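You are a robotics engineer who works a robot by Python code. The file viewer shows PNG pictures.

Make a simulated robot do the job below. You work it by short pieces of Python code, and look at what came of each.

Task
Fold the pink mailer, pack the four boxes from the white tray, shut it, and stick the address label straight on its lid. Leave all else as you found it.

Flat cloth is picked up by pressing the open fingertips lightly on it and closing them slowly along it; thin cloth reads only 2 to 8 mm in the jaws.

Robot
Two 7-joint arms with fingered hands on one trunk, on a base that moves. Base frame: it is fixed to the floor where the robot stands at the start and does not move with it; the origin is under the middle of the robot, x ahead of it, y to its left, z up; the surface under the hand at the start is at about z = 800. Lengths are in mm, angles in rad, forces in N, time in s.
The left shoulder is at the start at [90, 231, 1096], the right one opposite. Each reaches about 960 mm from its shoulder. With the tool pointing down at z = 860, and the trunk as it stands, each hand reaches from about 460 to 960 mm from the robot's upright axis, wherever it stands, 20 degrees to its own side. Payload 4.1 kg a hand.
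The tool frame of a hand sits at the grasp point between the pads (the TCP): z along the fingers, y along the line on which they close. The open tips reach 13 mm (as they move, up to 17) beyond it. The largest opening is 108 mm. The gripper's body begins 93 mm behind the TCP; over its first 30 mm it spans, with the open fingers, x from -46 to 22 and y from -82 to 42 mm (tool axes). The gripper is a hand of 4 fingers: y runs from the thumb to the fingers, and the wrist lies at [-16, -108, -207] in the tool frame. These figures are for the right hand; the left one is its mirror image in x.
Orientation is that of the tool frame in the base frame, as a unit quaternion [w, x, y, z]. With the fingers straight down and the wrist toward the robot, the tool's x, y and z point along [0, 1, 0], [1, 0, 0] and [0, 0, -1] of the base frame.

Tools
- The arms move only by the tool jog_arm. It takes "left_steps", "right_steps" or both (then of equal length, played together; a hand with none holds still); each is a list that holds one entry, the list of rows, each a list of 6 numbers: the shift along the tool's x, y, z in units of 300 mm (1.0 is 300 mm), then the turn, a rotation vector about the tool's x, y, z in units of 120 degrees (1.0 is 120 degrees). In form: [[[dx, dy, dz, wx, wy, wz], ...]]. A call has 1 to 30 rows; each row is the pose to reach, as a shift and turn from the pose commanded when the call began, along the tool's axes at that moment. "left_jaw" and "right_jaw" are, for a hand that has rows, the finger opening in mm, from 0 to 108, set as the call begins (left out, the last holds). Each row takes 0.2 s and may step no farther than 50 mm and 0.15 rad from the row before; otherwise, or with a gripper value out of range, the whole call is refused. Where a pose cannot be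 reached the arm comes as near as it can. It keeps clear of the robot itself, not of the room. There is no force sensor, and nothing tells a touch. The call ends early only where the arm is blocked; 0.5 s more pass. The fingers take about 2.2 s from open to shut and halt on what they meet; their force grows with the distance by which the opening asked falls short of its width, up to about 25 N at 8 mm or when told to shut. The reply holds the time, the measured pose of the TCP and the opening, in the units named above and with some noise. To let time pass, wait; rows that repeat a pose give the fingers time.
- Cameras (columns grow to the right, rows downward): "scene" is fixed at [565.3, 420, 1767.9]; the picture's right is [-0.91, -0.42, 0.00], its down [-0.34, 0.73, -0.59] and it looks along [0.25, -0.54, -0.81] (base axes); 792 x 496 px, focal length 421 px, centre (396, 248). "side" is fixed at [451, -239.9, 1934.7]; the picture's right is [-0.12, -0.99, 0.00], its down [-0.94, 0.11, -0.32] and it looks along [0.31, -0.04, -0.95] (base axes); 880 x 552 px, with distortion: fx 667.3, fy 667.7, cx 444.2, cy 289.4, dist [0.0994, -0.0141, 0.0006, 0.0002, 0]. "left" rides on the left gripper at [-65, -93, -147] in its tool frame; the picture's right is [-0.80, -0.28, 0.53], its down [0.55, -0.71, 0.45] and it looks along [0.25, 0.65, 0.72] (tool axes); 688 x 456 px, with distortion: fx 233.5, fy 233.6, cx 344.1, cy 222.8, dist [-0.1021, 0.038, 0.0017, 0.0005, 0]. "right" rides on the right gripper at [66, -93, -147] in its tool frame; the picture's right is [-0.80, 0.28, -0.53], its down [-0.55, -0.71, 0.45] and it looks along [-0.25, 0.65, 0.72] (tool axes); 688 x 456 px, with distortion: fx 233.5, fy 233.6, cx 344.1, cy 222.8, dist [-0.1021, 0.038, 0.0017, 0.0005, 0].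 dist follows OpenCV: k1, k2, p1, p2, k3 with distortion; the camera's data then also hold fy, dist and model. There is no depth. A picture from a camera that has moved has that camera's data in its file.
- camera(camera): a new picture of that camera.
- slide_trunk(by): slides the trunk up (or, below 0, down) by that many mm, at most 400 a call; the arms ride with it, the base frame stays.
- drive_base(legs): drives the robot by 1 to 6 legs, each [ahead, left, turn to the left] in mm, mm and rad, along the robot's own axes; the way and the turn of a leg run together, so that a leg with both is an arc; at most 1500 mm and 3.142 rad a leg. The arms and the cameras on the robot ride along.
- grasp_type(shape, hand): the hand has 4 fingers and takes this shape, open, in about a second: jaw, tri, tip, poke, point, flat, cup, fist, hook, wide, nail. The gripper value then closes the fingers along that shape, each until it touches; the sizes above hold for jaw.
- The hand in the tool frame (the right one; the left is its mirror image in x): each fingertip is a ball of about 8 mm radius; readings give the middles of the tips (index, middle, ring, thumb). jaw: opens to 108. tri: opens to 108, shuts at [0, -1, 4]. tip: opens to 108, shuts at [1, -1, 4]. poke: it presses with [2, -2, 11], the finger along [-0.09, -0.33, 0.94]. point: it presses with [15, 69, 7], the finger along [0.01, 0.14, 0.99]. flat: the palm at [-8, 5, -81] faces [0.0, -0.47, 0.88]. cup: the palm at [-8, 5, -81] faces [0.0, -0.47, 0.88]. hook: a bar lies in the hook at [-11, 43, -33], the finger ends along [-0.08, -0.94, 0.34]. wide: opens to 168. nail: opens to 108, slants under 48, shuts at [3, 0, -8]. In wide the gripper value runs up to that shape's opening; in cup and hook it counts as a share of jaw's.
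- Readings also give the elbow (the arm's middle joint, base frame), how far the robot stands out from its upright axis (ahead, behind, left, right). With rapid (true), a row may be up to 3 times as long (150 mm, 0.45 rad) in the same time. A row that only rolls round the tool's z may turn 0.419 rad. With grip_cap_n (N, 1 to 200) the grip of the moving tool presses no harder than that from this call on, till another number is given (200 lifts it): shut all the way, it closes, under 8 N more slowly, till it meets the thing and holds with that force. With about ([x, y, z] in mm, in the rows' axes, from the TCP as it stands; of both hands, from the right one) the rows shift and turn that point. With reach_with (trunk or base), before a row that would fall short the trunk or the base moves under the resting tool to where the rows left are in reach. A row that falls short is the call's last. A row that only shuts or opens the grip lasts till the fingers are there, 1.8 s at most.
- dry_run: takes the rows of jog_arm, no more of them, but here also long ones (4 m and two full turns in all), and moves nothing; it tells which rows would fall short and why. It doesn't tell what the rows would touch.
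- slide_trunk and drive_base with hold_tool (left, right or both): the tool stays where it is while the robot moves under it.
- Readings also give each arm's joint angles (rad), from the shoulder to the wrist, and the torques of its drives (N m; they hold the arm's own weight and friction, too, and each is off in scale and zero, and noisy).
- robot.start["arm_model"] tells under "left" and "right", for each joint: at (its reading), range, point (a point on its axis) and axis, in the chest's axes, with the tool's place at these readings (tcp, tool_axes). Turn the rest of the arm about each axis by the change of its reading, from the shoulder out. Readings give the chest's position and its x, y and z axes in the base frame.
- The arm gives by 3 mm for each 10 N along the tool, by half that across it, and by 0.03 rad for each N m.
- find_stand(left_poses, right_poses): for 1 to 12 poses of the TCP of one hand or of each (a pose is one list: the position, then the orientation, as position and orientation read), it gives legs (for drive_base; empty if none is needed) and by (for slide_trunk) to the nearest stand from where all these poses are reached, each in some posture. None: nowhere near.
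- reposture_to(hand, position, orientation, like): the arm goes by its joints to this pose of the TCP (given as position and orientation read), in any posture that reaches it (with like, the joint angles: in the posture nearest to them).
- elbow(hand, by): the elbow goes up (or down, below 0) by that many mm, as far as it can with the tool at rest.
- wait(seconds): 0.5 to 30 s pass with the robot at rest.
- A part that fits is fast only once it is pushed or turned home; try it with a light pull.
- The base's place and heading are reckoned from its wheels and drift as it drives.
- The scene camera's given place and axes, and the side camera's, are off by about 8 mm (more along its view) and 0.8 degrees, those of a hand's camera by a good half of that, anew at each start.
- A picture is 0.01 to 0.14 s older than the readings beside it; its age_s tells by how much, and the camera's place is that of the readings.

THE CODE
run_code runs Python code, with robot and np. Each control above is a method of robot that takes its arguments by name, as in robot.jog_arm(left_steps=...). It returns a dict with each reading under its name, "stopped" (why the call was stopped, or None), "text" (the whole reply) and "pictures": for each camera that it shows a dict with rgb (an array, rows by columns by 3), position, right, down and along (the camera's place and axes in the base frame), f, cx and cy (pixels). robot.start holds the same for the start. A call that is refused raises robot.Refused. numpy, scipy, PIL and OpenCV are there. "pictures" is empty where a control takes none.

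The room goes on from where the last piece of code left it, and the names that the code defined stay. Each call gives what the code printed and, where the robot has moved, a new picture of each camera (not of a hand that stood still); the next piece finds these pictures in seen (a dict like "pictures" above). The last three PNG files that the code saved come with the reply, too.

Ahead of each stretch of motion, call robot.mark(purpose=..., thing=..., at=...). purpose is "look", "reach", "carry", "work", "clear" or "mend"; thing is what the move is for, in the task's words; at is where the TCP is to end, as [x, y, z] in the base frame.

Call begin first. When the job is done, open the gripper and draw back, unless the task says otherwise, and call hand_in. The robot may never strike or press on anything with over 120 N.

Request:
begin()

```text
The code runs in /workdir/runs/start0.
time: 0.0
left_position: [674.4, 19.8, 1032.3]
left_orientation: [-0.002, 0.707, 0.707, 0.0]
left_gripper_width: 107.7
left_shape: jaw
left_fingertips: [[-8.8, 61.7, 4.2], [10.1, 61.8, 3.6], [28.4, 61.6, 0.3], [6.9, -60.8, 1.6]]
left_joint angles: [1.918, 0.785, -1.484, 1.466, -1.71, 1.281, -2.002]
left_joint torques: [23.36, 6.78, 8.77, -2.8, 0.18, -0.53, 0.26]
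left_elbow: [424.3, 338.9, 1258.9]
right_position: [489.5, -486.6, 987.0]
right_orientation: [-0.001, 0.707, 0.707, 0.0]
right_gripper_width: 107.9
right_shape: jaw
right_fingertips: [[9.0, 61.1, 3.9], [-10.2, 61.9, 3.4], [-27.8, 61.3, 0.3], [-6.2, -61.2, 2.6]]
right_joint angles: [0.026, 1.419, 0.433, 2.269, 1.344, -1.504, 0.635]
right_joint torques: [8.05, 16.76, 9.11, 0.96, -1.25, 0.78, 0.02]
right_elbow: [101.1, -618.2, 1023.6]
trunk travel left (down, up): [-575.0, 365.0]
robot x, y, heading: [1.1, 0.5, -0.001]
stands out: [756.0, 289.0, 412.0, 698.0]
chest position: [3.3, -2.5, 1068.9]
chest axes: [[1.0, 0.0, -0.0036], [0.0, 1.0, 0.0017], [0.0036, -0.0017, 1.0]]
at 0 s; pictures: scene, right, left, side
```

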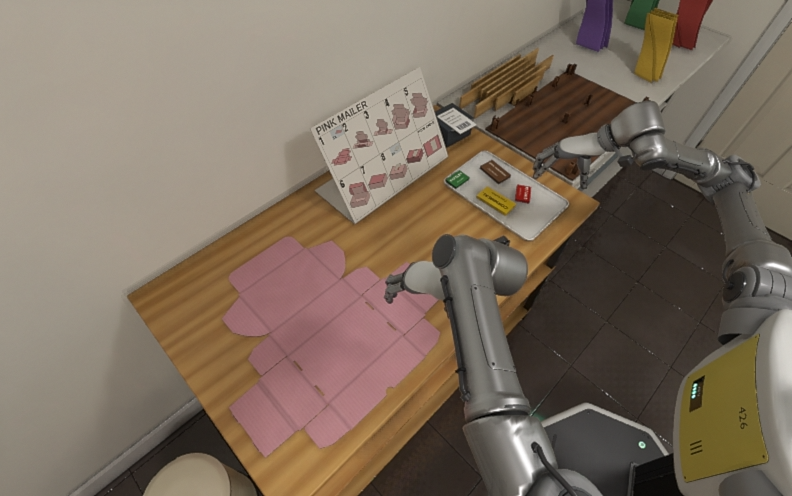

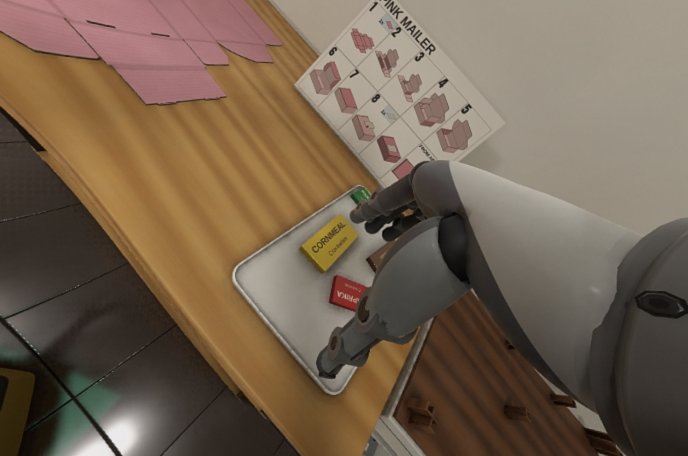

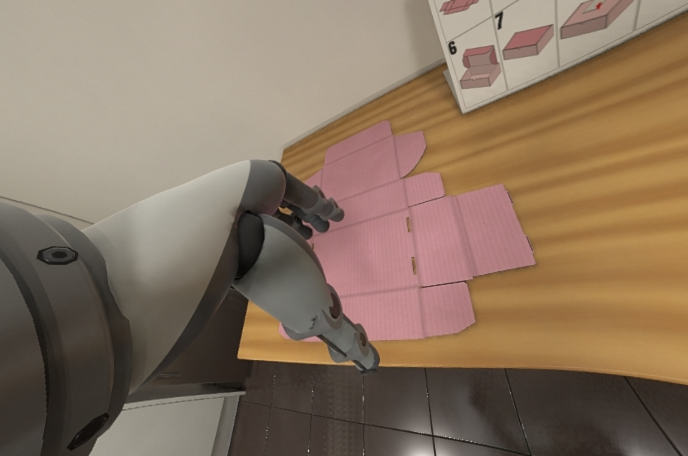

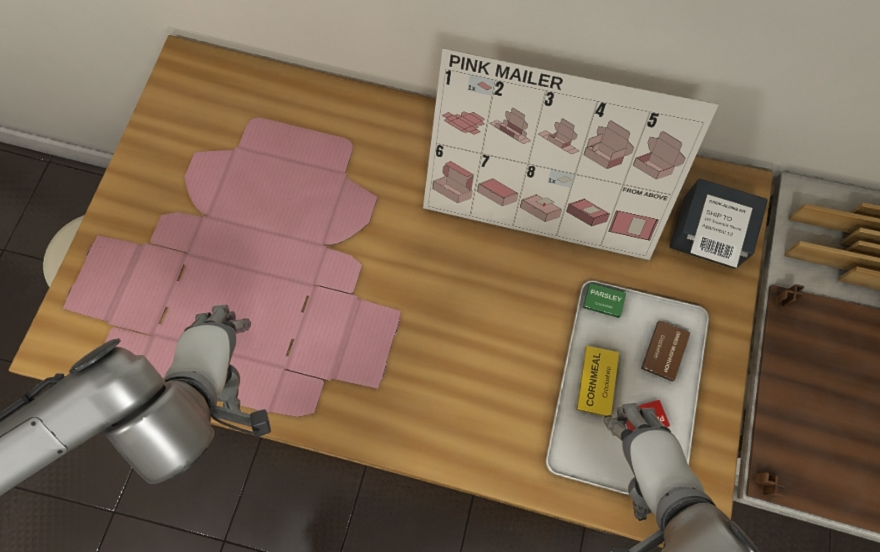

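```python
from PIL import Image
import cv2, os, json
print(os.getcwd())
S=robot.start
print(S.keys())
P0=S['pictures']
for k,v in P0.items():
    print(k,{a:(b if a!='rgb' else b.shape) for a,b in v.items()})
    Image.fromarray(v['rgb']).save(f'start_{k}.png')
def crop(img,box,s,name):
    im=Image.fromarray(img).crop(box); im=im.resize((int(im.width*s),int(im.height*s)),Image.LANCZOS); im.save(name)
crop(P0['side']['rgb'],(410,40,730,270),4.5,'c1.png')
crop(P0['scene']['rgb'],(300,60,490,230),6,'c2.png')
crop(P0['right']['rgb'],(285,0,515,200),5.5,'c3.png')
print(json.dumps(S['arm_model'],default=lambda o:o.tolist()))
```

```text
/workdir/runs/start0
dict_keys(['stopped', 'text', 'time', 'left_position', 'left_orientation', 'left_gripper_width', 'left_shape', 'left_fingertips', 'left_joint angles', 'left_joint torques', 'left_elbow', 'right_position', 'right_orientation', 'right_gripper_width', 'right_shape', 'right_fingertips', 'right_joint angles', 'right_joint torques', 'right_elbow', 'trunk travel left (down, up)', 'robot x, y, heading', 'stands out', 'chest position', 'chest axes', 'pictures', 'arm_model'])
scene {'position': array([ 565.3,  420. , 1767.9]), 'right': array([-0.9089, -0.4171,  0.    ]), 'down': array([-0.3368,  0.7339, -0.5899]), 'along': array([ 0.246 , -0.5361, -0.8075]), 'f': 420.7, 'cx': 396.0, 'cy': 248.0, 'age_s': 0.032, 'rgb': (496, 792, 3)}
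right {'position': array([ 396.5, -422.4, 1132.8]), 'right': array([ 0.2829, -0.798 ,  0.5321]), 'down': array([-0.7056, -0.5489, -0.448 ]), 'along': array([ 0.6497, -0.2487, -0.7184]), 'f': 233.5, 'cx': 344.1, 'cy': 222.8, 'fy': 233.6, 'dist': array([-0.1021,  0.038 ,  0.0017,  0.0005,  0.    ]), 'model': 'radial', 'age_s': 0.026, 'rgb': (456, 688, 3)}
left {'position': array([ 582.8,  -45.3, 1178.5]), 'right': array([-0.2831, -0.7966, -0.534 ]), 'down': array([-0.7057,  0.5501, -0.4465]), 'along': array([ 0.6495,  0.2505, -0.718 ]), 'f': 233.5, 'cx': 344.1, 'cy': 222.8, 'fy': 233.6, 'dist': array([-0.1021,  0.038 ,  0.0017,  0.0005,  0.    ]), 'model': 'radial', 'age_s': 0.022, 'rgb': (456, 688, 3)}
side {'position': array([ 451. , -239.9, 1934.7]), 'right': array([-0.1153, -0.9933,  0.    ]), 'down': array([-0.9423,  0.1094, -0.3163]), 'along': array([ 0.3142, -0.0365, -0.9487]), 'f': 667.3, 'cx': 444.2, 'cy': 289.4, 'fy': 667.7, 'dist': array([ 0.0994, -0.0141,  0.0006,  0.0002,  0.    ]), 'model': 'radial', 'age_s': 0.023, 'rgb': (552, 880, 3)}
{"left": {"at": [1.91881, 0.78575, -1.48318, 1.46538, -1.71007, 1.2809, -2.00242], "range": [[-1.15192, 2.96706], [-0.40143, 2.56563], [-2.56563, 2.56563], [0.03491, 2.51327], [-2.86234, 2.86234], [-2.00713, 2.00713], [-3.00197, 3.00197]], "point": [[66.2, 167.5, 0.3], [86.5, 232.5, 28.1], [181.9, 273.6, 77.3], [417.1, 340.6, 191.3], [493.8, 262.9, 206.7], [557.3, 40.2, 174.9], [590.6, 40.1, 131.2]], "axis": [[0.001, -0.9558, -0.2939], [-0.3443, -0.2763, 0.8973], [-0.8298, -0.3576, -0.4285], [0.3815, 0.1971, -0.9031], [-0.4924, 0.8702, -0.0181], [0.7218, 0.4199, 0.5501], [-0.6068, 0.0016, 0.7949]], "slides": [false, false, false, false, false, false, false], "tcp": [666.8, 23.6, -31.3], "tool_axes": [[-0.0004, 1.0, -0.0024],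 [1.0, 0.0004, 0.0062], [0.0062, -0.0024, -1.0]]}, "right": {"at": [0.02566, 1.41825, 0.43197, 2.26928, 1.3446, -1.50412, 0.63495], "range": [[-1.15192, 2.96706], [-0.40143, 2.56563], [-2.56563, 2.56563], [0.03491, 2.51327], [-2.86234, 2.86234], [-2.00713, 2.00713], [-3.00197, 3.00197]], "point": [[66.2, -163.8, 0.8], [66.8, -237.4, 1.0], [68.1, -351.0, -16.3], [99.5, -617.7, -42.7], [189.7, -580.1, 8.3], [372.9, -499.5, 129.1], [406.3, -499.6, 85.4]], "axis": [[-0.0011, -0.9548, 0.2972], [-0.9996, -0.0076, -0.028], [0.0117, -0.9886, -0.1501], [-0.4426, -0.1398, 0.8858], [0.6792, 0.5927, 0.4329], [0.4713, -0.8043, 0.3618], [0.6066, -0.0021, -0.795]], "slides": [false, false, false, false, false, false, false], "tcp": [482.4, -483.8, -77.2], "tool_axes": [[0.0003, 1.0, -0.0025], [1.0, -0.0002, 0.006], [0.006, -0.0025, -1.0]]}}
at 0 s; pictures: c1.png, c2.png, c3.png
```

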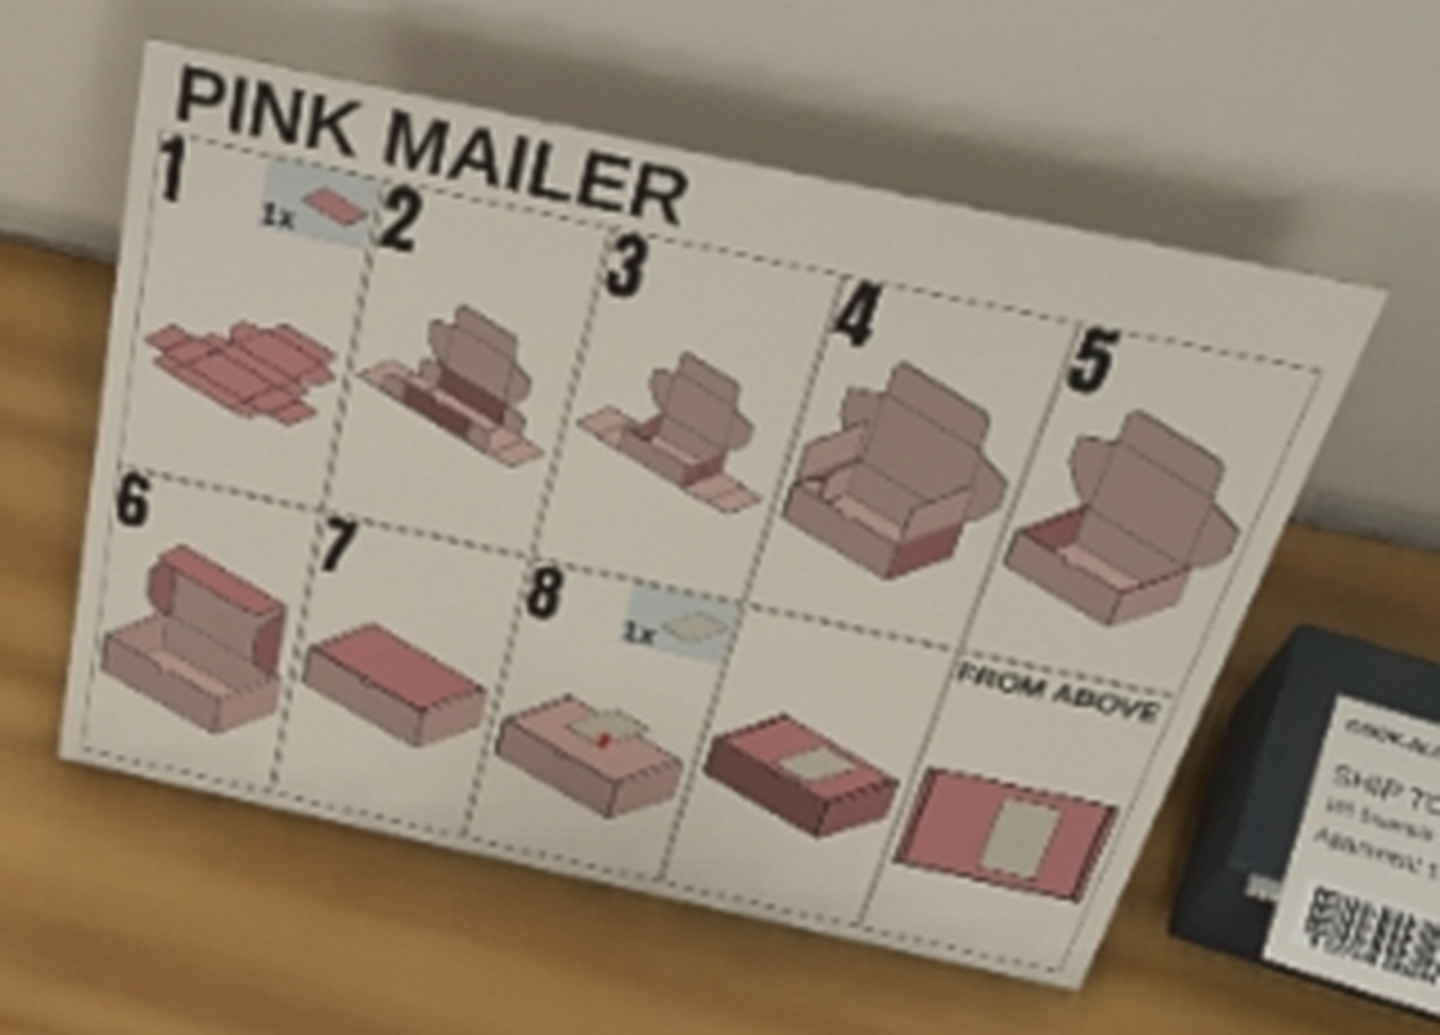

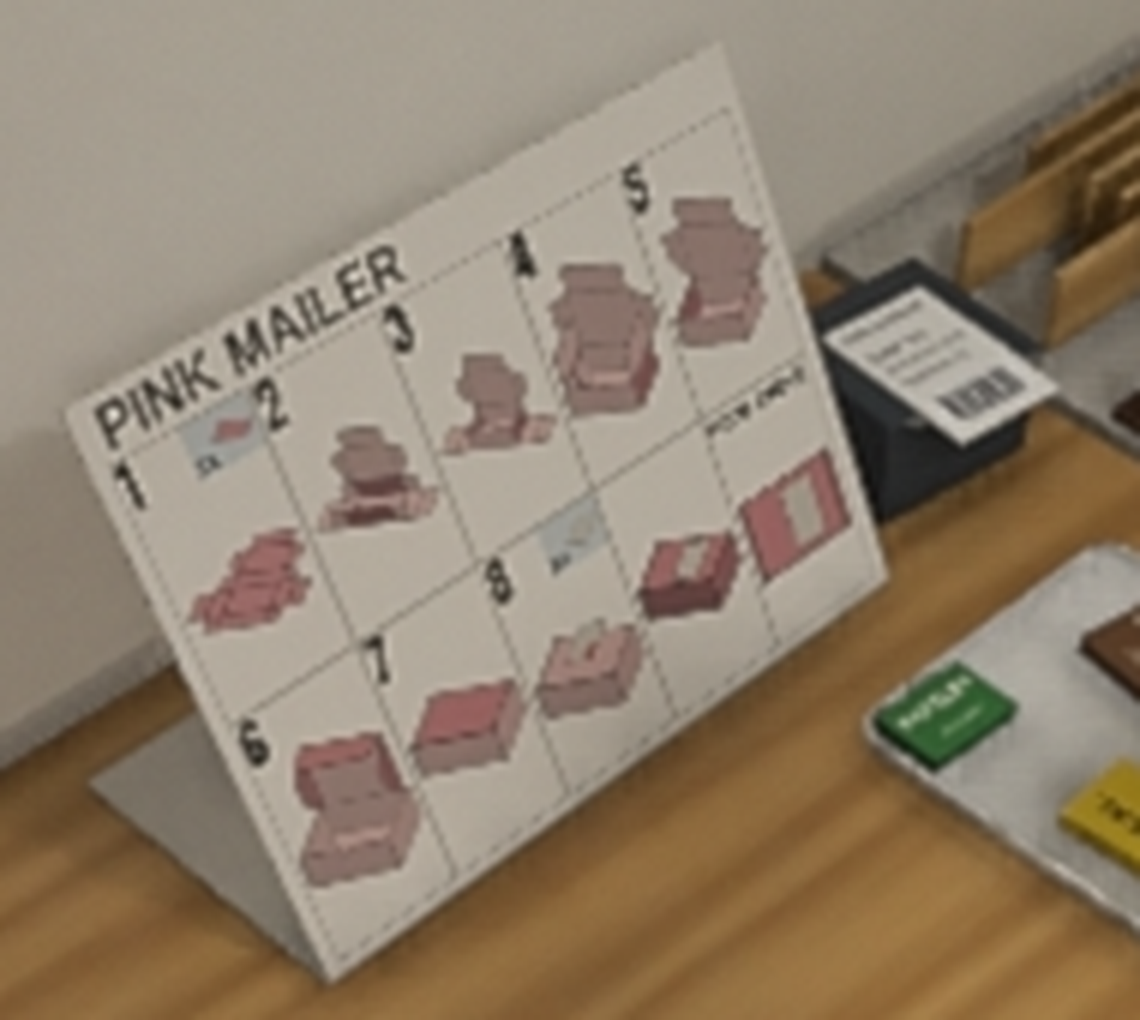

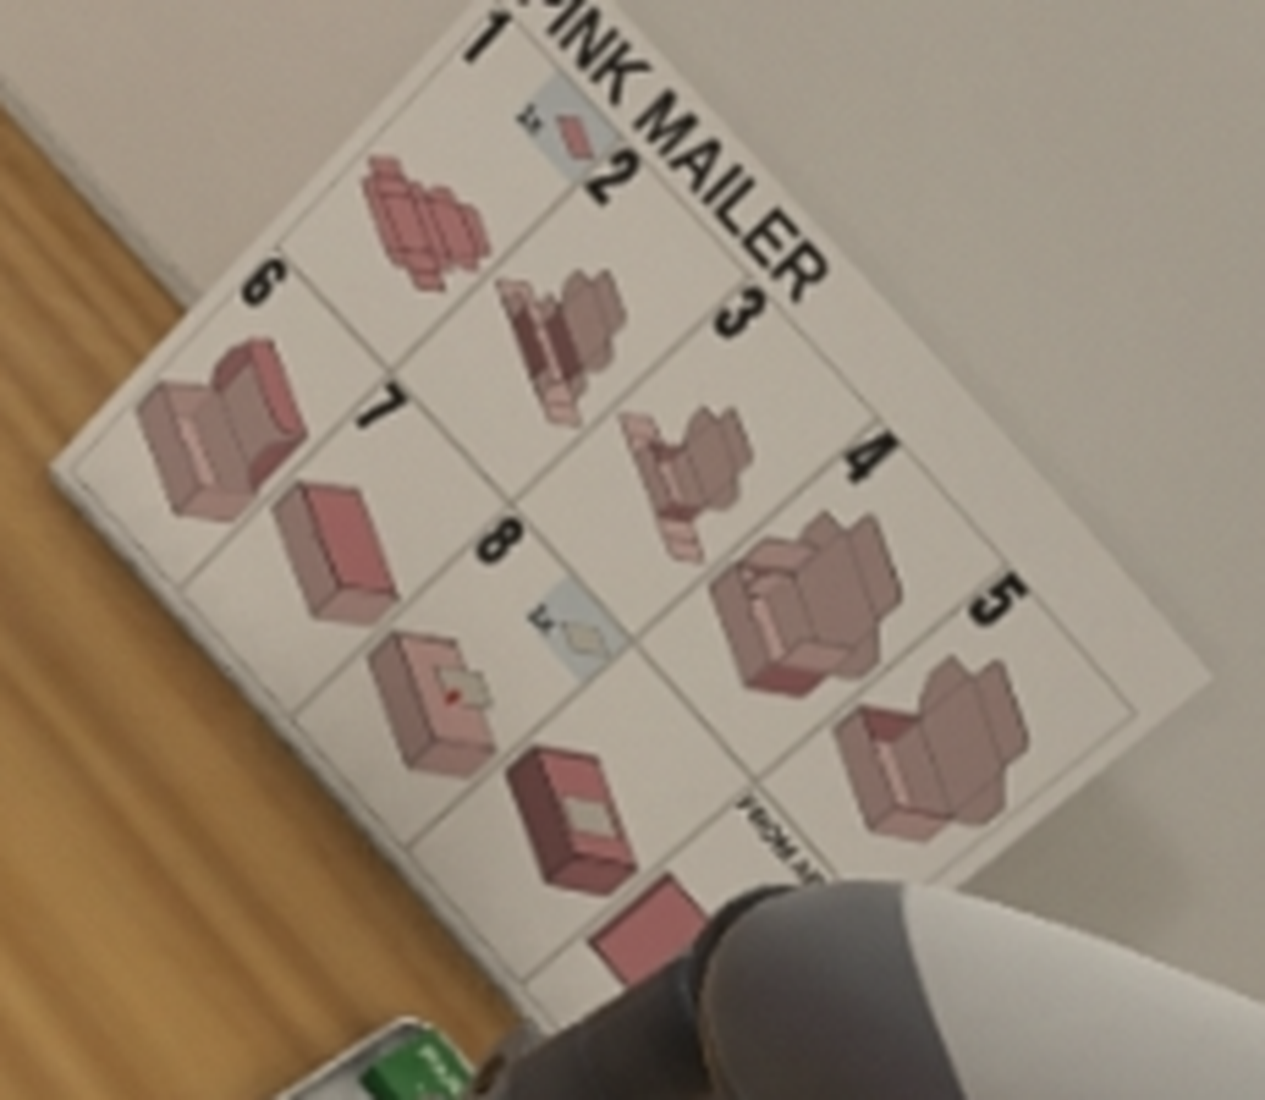

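```python
from scipy.spatial.transform import Rotation as Rot
from scipy.optimize import least_squares
def K_of(c):
    return np.array([[c['f'],0,c['cx']],[0,c.get('fy',c['f']),c['cy']],[0,0,1.]])
def D_of(c): return np.array(c['dist'],float) if 'dist' in c else np.zeros(5)
def R_of(c):
    R=np.array([c['right'],c['down'],c['along']],float); u,s,vt=np.linalg.svd(R); return u@vt
def proj(c,P):
    P=np.asarray(P,float); sh=P.shape[:-1]; Q=(P.reshape(-1,3)-c['position'])@R_of(c).T
    x=Q[:,0]/Q[:,2]; y=Q[:,1]/Q[:,2]; k1,k2,p1,p2,k3=D_of(c); r2=x*x+y*y
    g=1+k1*r2+k2*r2*r2+k3*r2**3
    xd=x*g+2*p1*x*y+p2*(r2+2*x*x); yd=y*g+p1*(r2+2*y*y)+2*p2*x*y
    K=K_of(c); uv=np.stack([K[0,0]*xd+K[0,2],K[1,1]*yd+K[1,2]],-1)
    uv[Q[:,2]<1]=-1e4
    return uv.reshape(sh+(2,))
def ray(c,uv):
    uv=np.asarray(uv,float).reshape(-1,1,2)
    n=cv2.undistortPointsIter(uv,K_of(c),D_of(c),None,None,(cv2.TERM_CRITERIA_COUNT|cv2.TERM_CRITERIA_EPS,100,1e-10)).reshape(-1,2)
    d=np.c_[n,np.ones(len(n))]@R_of(c); return d/np.linalg.norm(d,axis=1,keepdims=True)
def onz(c,uv,z):
    d=ray(c,uv); t=(z-c['position'][2])/d[:,2]; return c['position']+d*t[:,None]
def tri(obs):
    A=np.zeros((3,3)); b=np.zeros(3)
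    for c,uv in obs:
        d=ray(c,uv)[0]; M=np.eye(3)-np.outer(d,d); A+=M; b+=M@c['position']
    p=np.linalg.solve(A,b); return p,[np.round(proj(c,p)-uv,1) for c,uv in obs]
def avg(name,n=8):
    cs=[robot.camera(camera=name)['pictures'][name] for i in range(n)]
    c=dict(cs[-1]); c['rgb']=np.mean([x['rgb'].astype(float) for x in cs],0).round().astype(np.uint8)
    for k in ['position','right','down','along']: c[k]=np.mean([x[k] for x in cs],0)
    return c
def ortho(c,x0,x1,y0,y1,z,s=2,name=None,grid=50):
    # picture: up = +x, left = +y
    xs=x1-np.arange(int((x1-x0)*s))/s; ys=y1-np.arange(int((y1-y0)*s))/s
    X,Y=np.meshgrid(xs,ys,indexing='ij'); uv=proj(c,np.stack([X,Y,np.full_like(X,z)],-1)).astype(np.float32)
    im=cv2.remap(c['rgb'],uv[...,0],uv[...,1],cv2.INTER_CUBIC)
    if grid:
        im=im.copy()
        for x in range(int(np.ceil(x0/grid)*grid),int(x1)+1,grid):
            r=int((x1-x)*s); cv2.line(im,(0,r),(12,r),(0,0,255),1); cv2.putText(im,str(x),(14,r+4),0,0.4,(0,0,255),1)
            for y in range(int(np.ceil(y0/grid)*grid),int(y1)+1,grid):
                cv2.drawMarker(im,(int((y1-y)*s),r),(0,0,255),cv2.MARKER_CROSS,5,1)
        for y in range(int(np.ceil(y0/grid)*grid),int(y1)+1,grid):
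            q=int((y1-y)*s); cv2.line(im,(q,0),(q,12),(0,0,255),1); cv2.putText(im,str(y),(q-12,24),0,0.4,(0,0,255),1)
    if name: Image.fromarray(im).save(name)
    return im
A0={k:avg(k,10) for k in ['scene','side','left','right']}
print(robot.camera(camera='side')['text'])
ortho(A0['side'],400,1100,-250,550,800,1.7,'o1.png');ortho(A0['scene'],400,1100,-250,550,800,1.7,'o2.png');ortho(A0['left'],400,1100,-250,550,800,1.7,'o3.png');
```

```text
taken
at 0 s; pictures: o1.png, o2.png, o3.png
```

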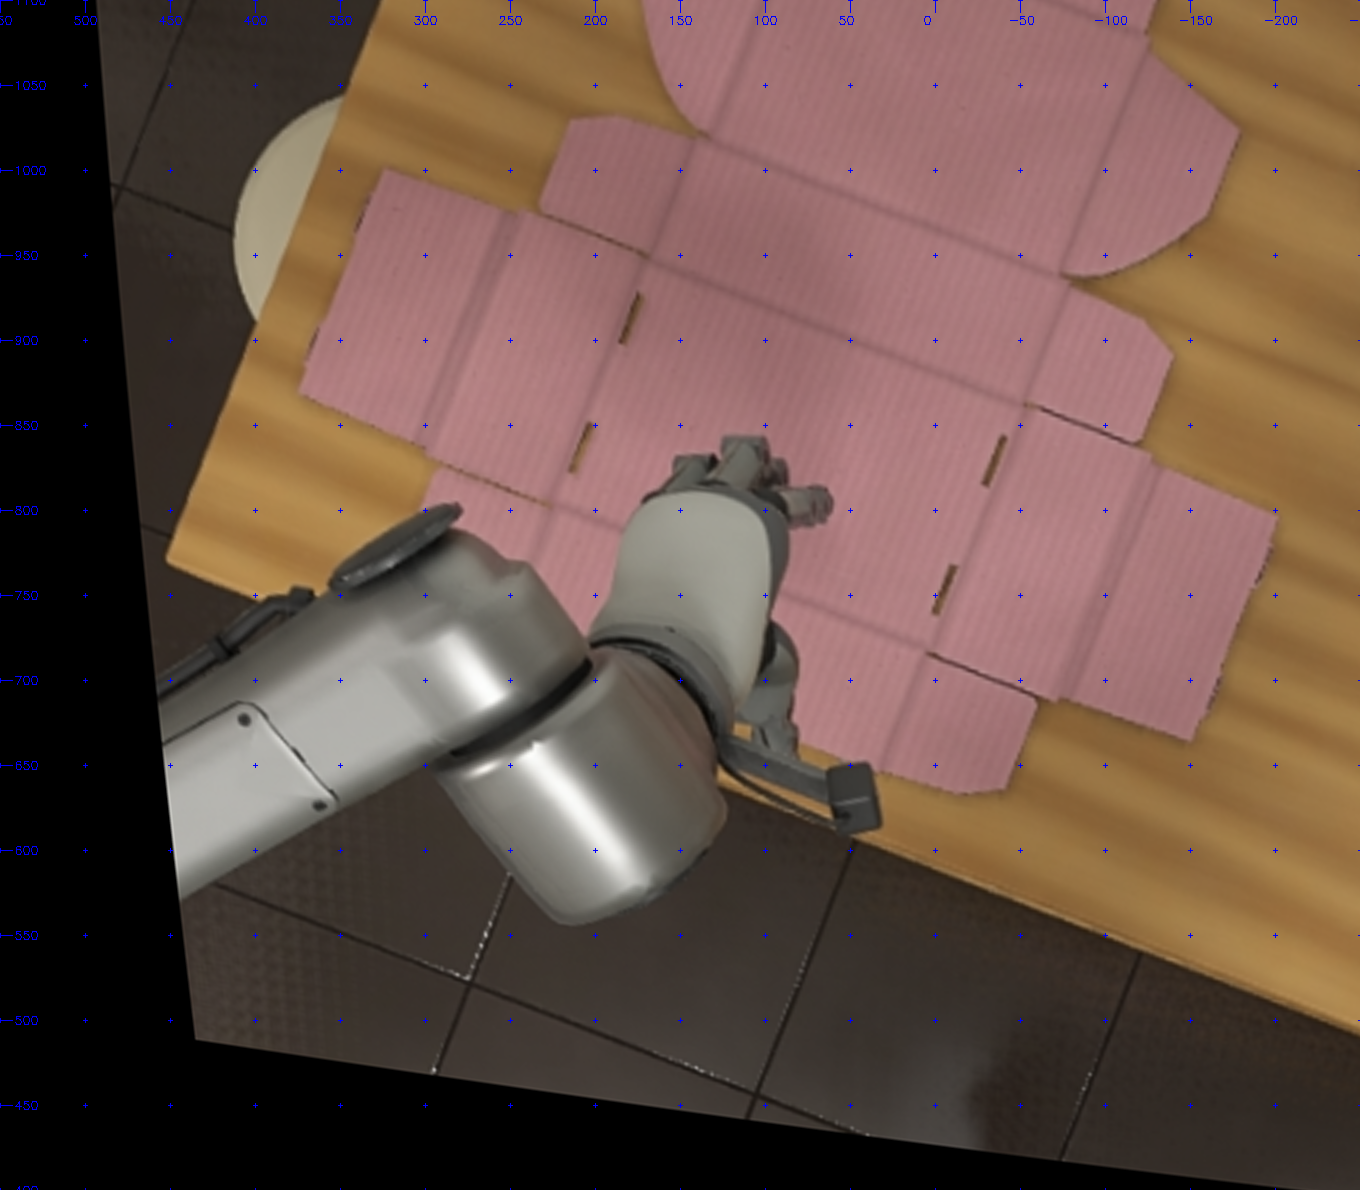

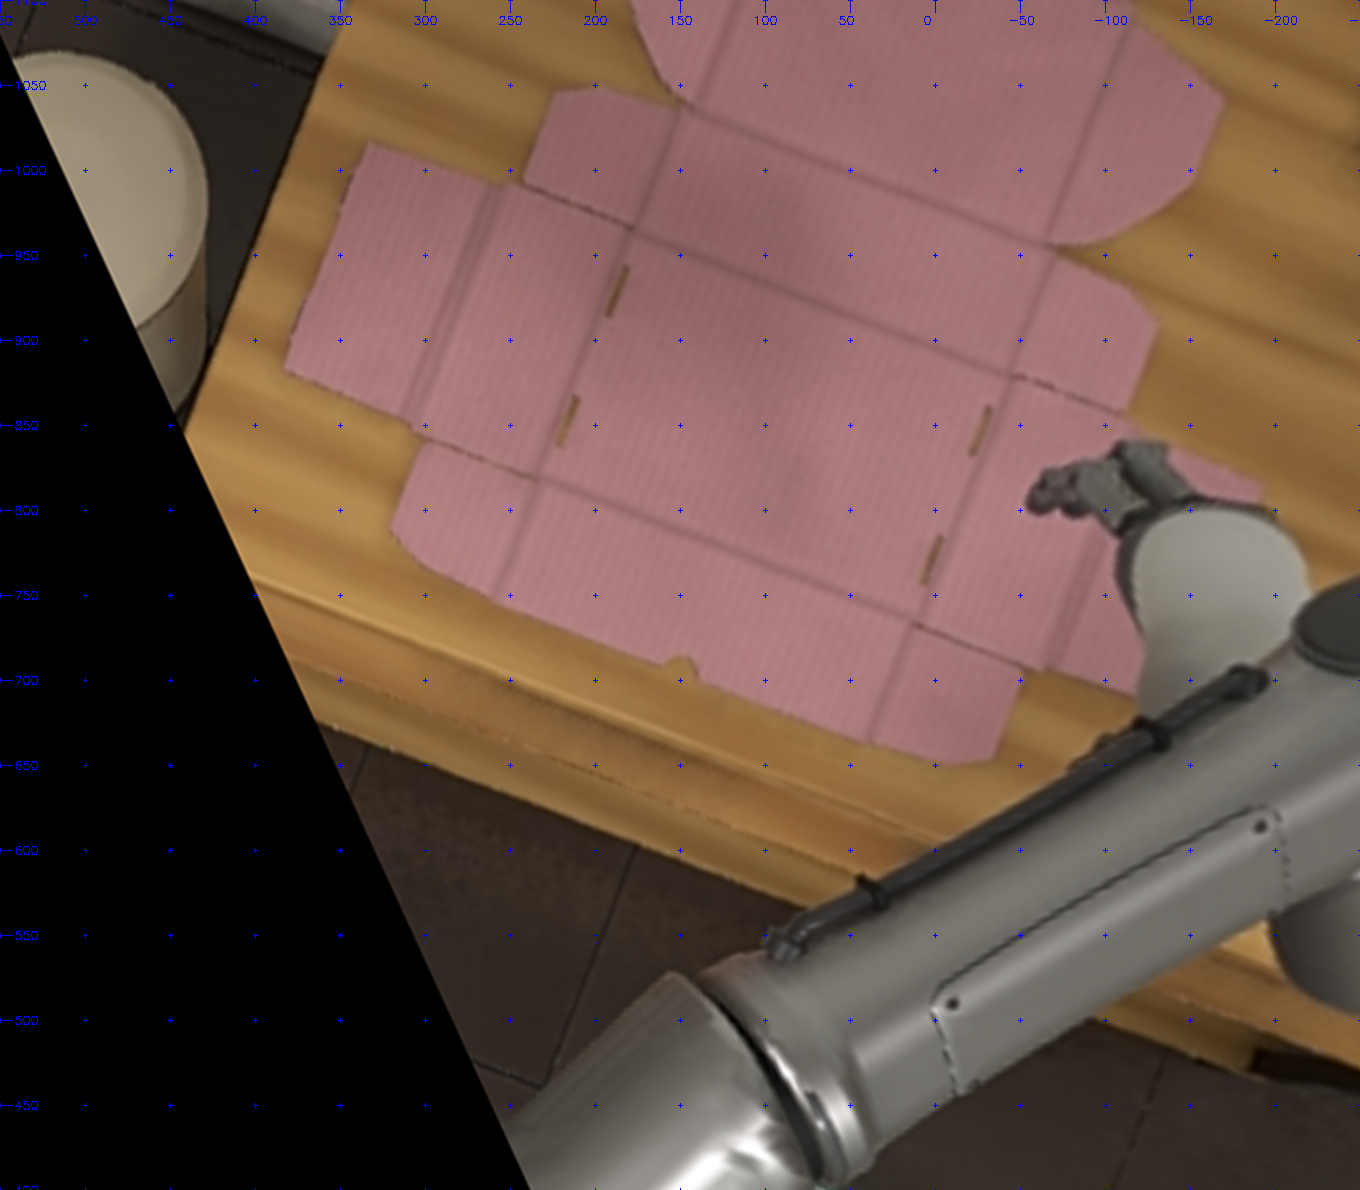

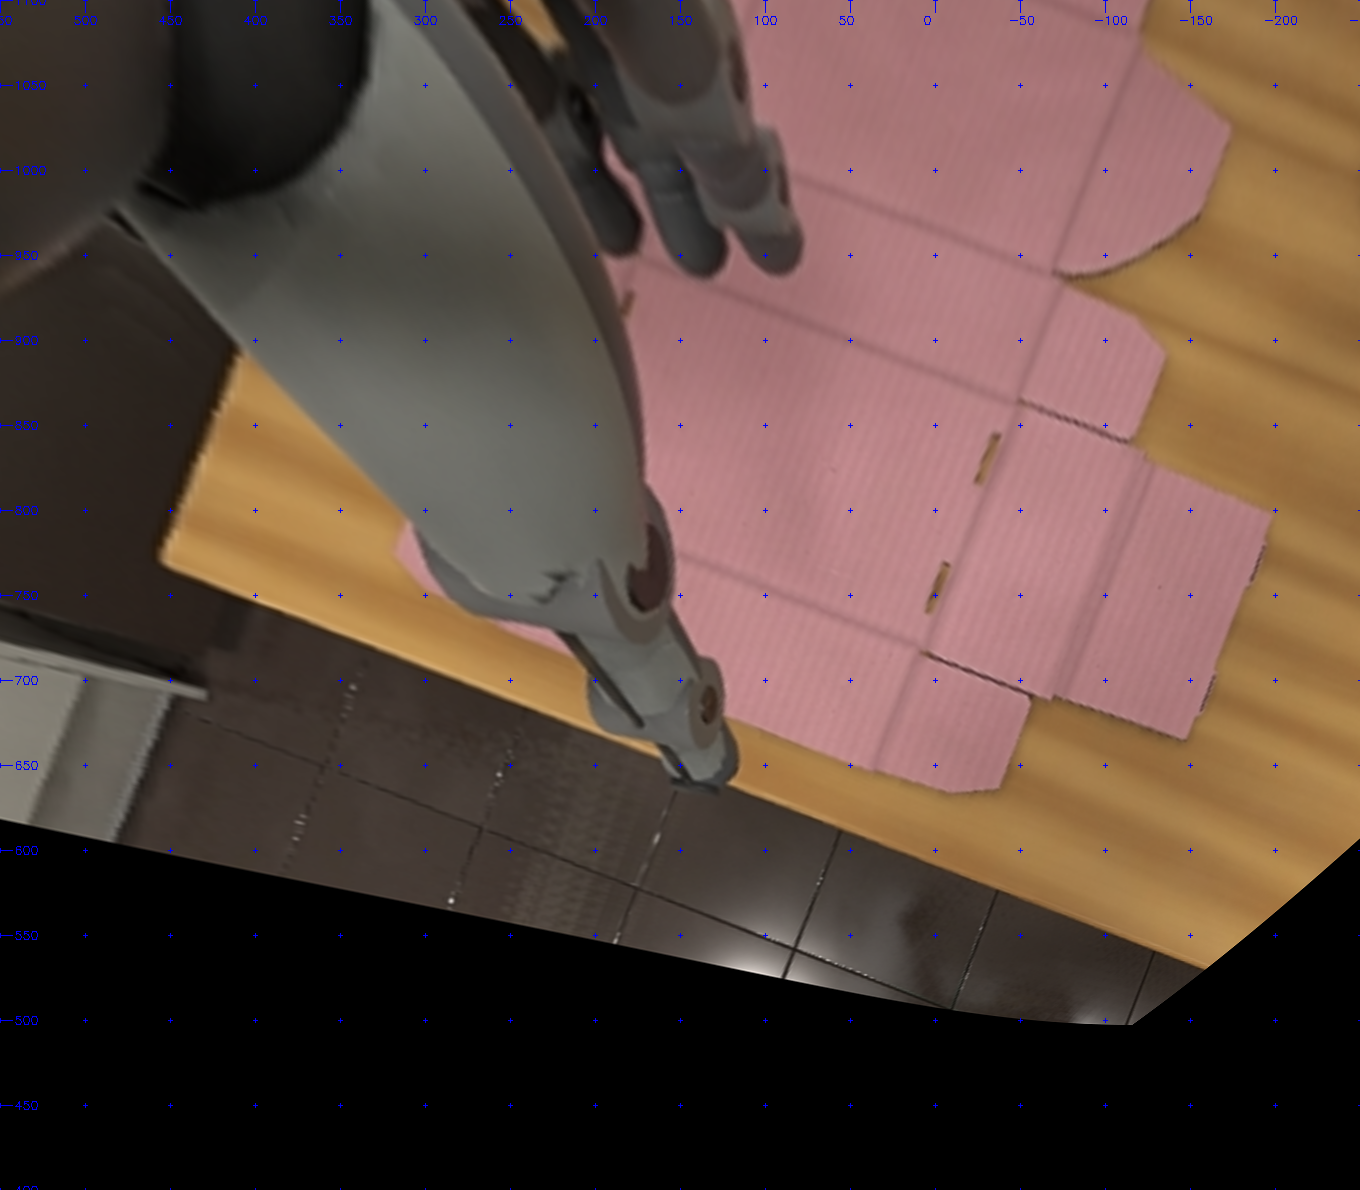

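```python
class Frame:
    def __init__(s,o,th):
        s.o=np.array(o,float); s.th=th; s.R=Rot.from_euler('z',th).as_matrix()
    def w(s,p): return np.asarray(p,float)@s.R.T+s.o
    def l(s,p): return (np.asarray(p,float)-s.o)@s.R
def orthoF(c,F,x0,x1,y0,y1,z=0,s=2,name=None,grid=50):
    xs=x1-np.arange(int((x1-x0)*s))/s; ys=y1-np.arange(int((y1-y0)*s))/s
    X,Y=np.meshgrid(xs,ys,indexing='ij'); uv=proj(c,F.w(np.stack([X,Y,np.full_like(X,z)],-1))).astype(np.float32)
    im=cv2.remap(c['rgb'],uv[...,0],uv[...,1],cv2.INTER_CUBIC)
    if grid:
        im=im.copy()
        for x in range(int(np.ceil(x0/grid)*grid),int(x1)+1,grid):
            r=int((x1-x)*s); cv2.line(im,(0,r),(12,r),(0,0,255),1); cv2.putText(im,str(x),(14,r+4),0,0.4,(0,0,255),1)
            for y in range(int(np.ceil(y0/grid)*grid),int(y1)+1,grid):
                cv2.drawMarker(im,(int((y1-y)*s),r),(0,0,255),cv2.MARKER_CROSS,5,1)
        for y in range(int(np.ceil(y0/grid)*grid),int(y1)+1,grid):
            q=int((y1-y)*s); cv2.line(im,(q,0),(q,12),(0,0,255),1); cv2.putText(im,str(y),(q-12,24),0,0.4,(0,0,255),1)
    if name: Image.fromarray(im).save(name)
    return im
F0=Frame([832,86,800],np.radians(-21))
for i,k in enumerate(['side','scene','left']): orthoF(A0[k],F0,-220,430,-350,350,0,2,f'o{i+1}.png')
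```

```text
at 0 s; pictures: o1.png, o2.png, o3.png
```

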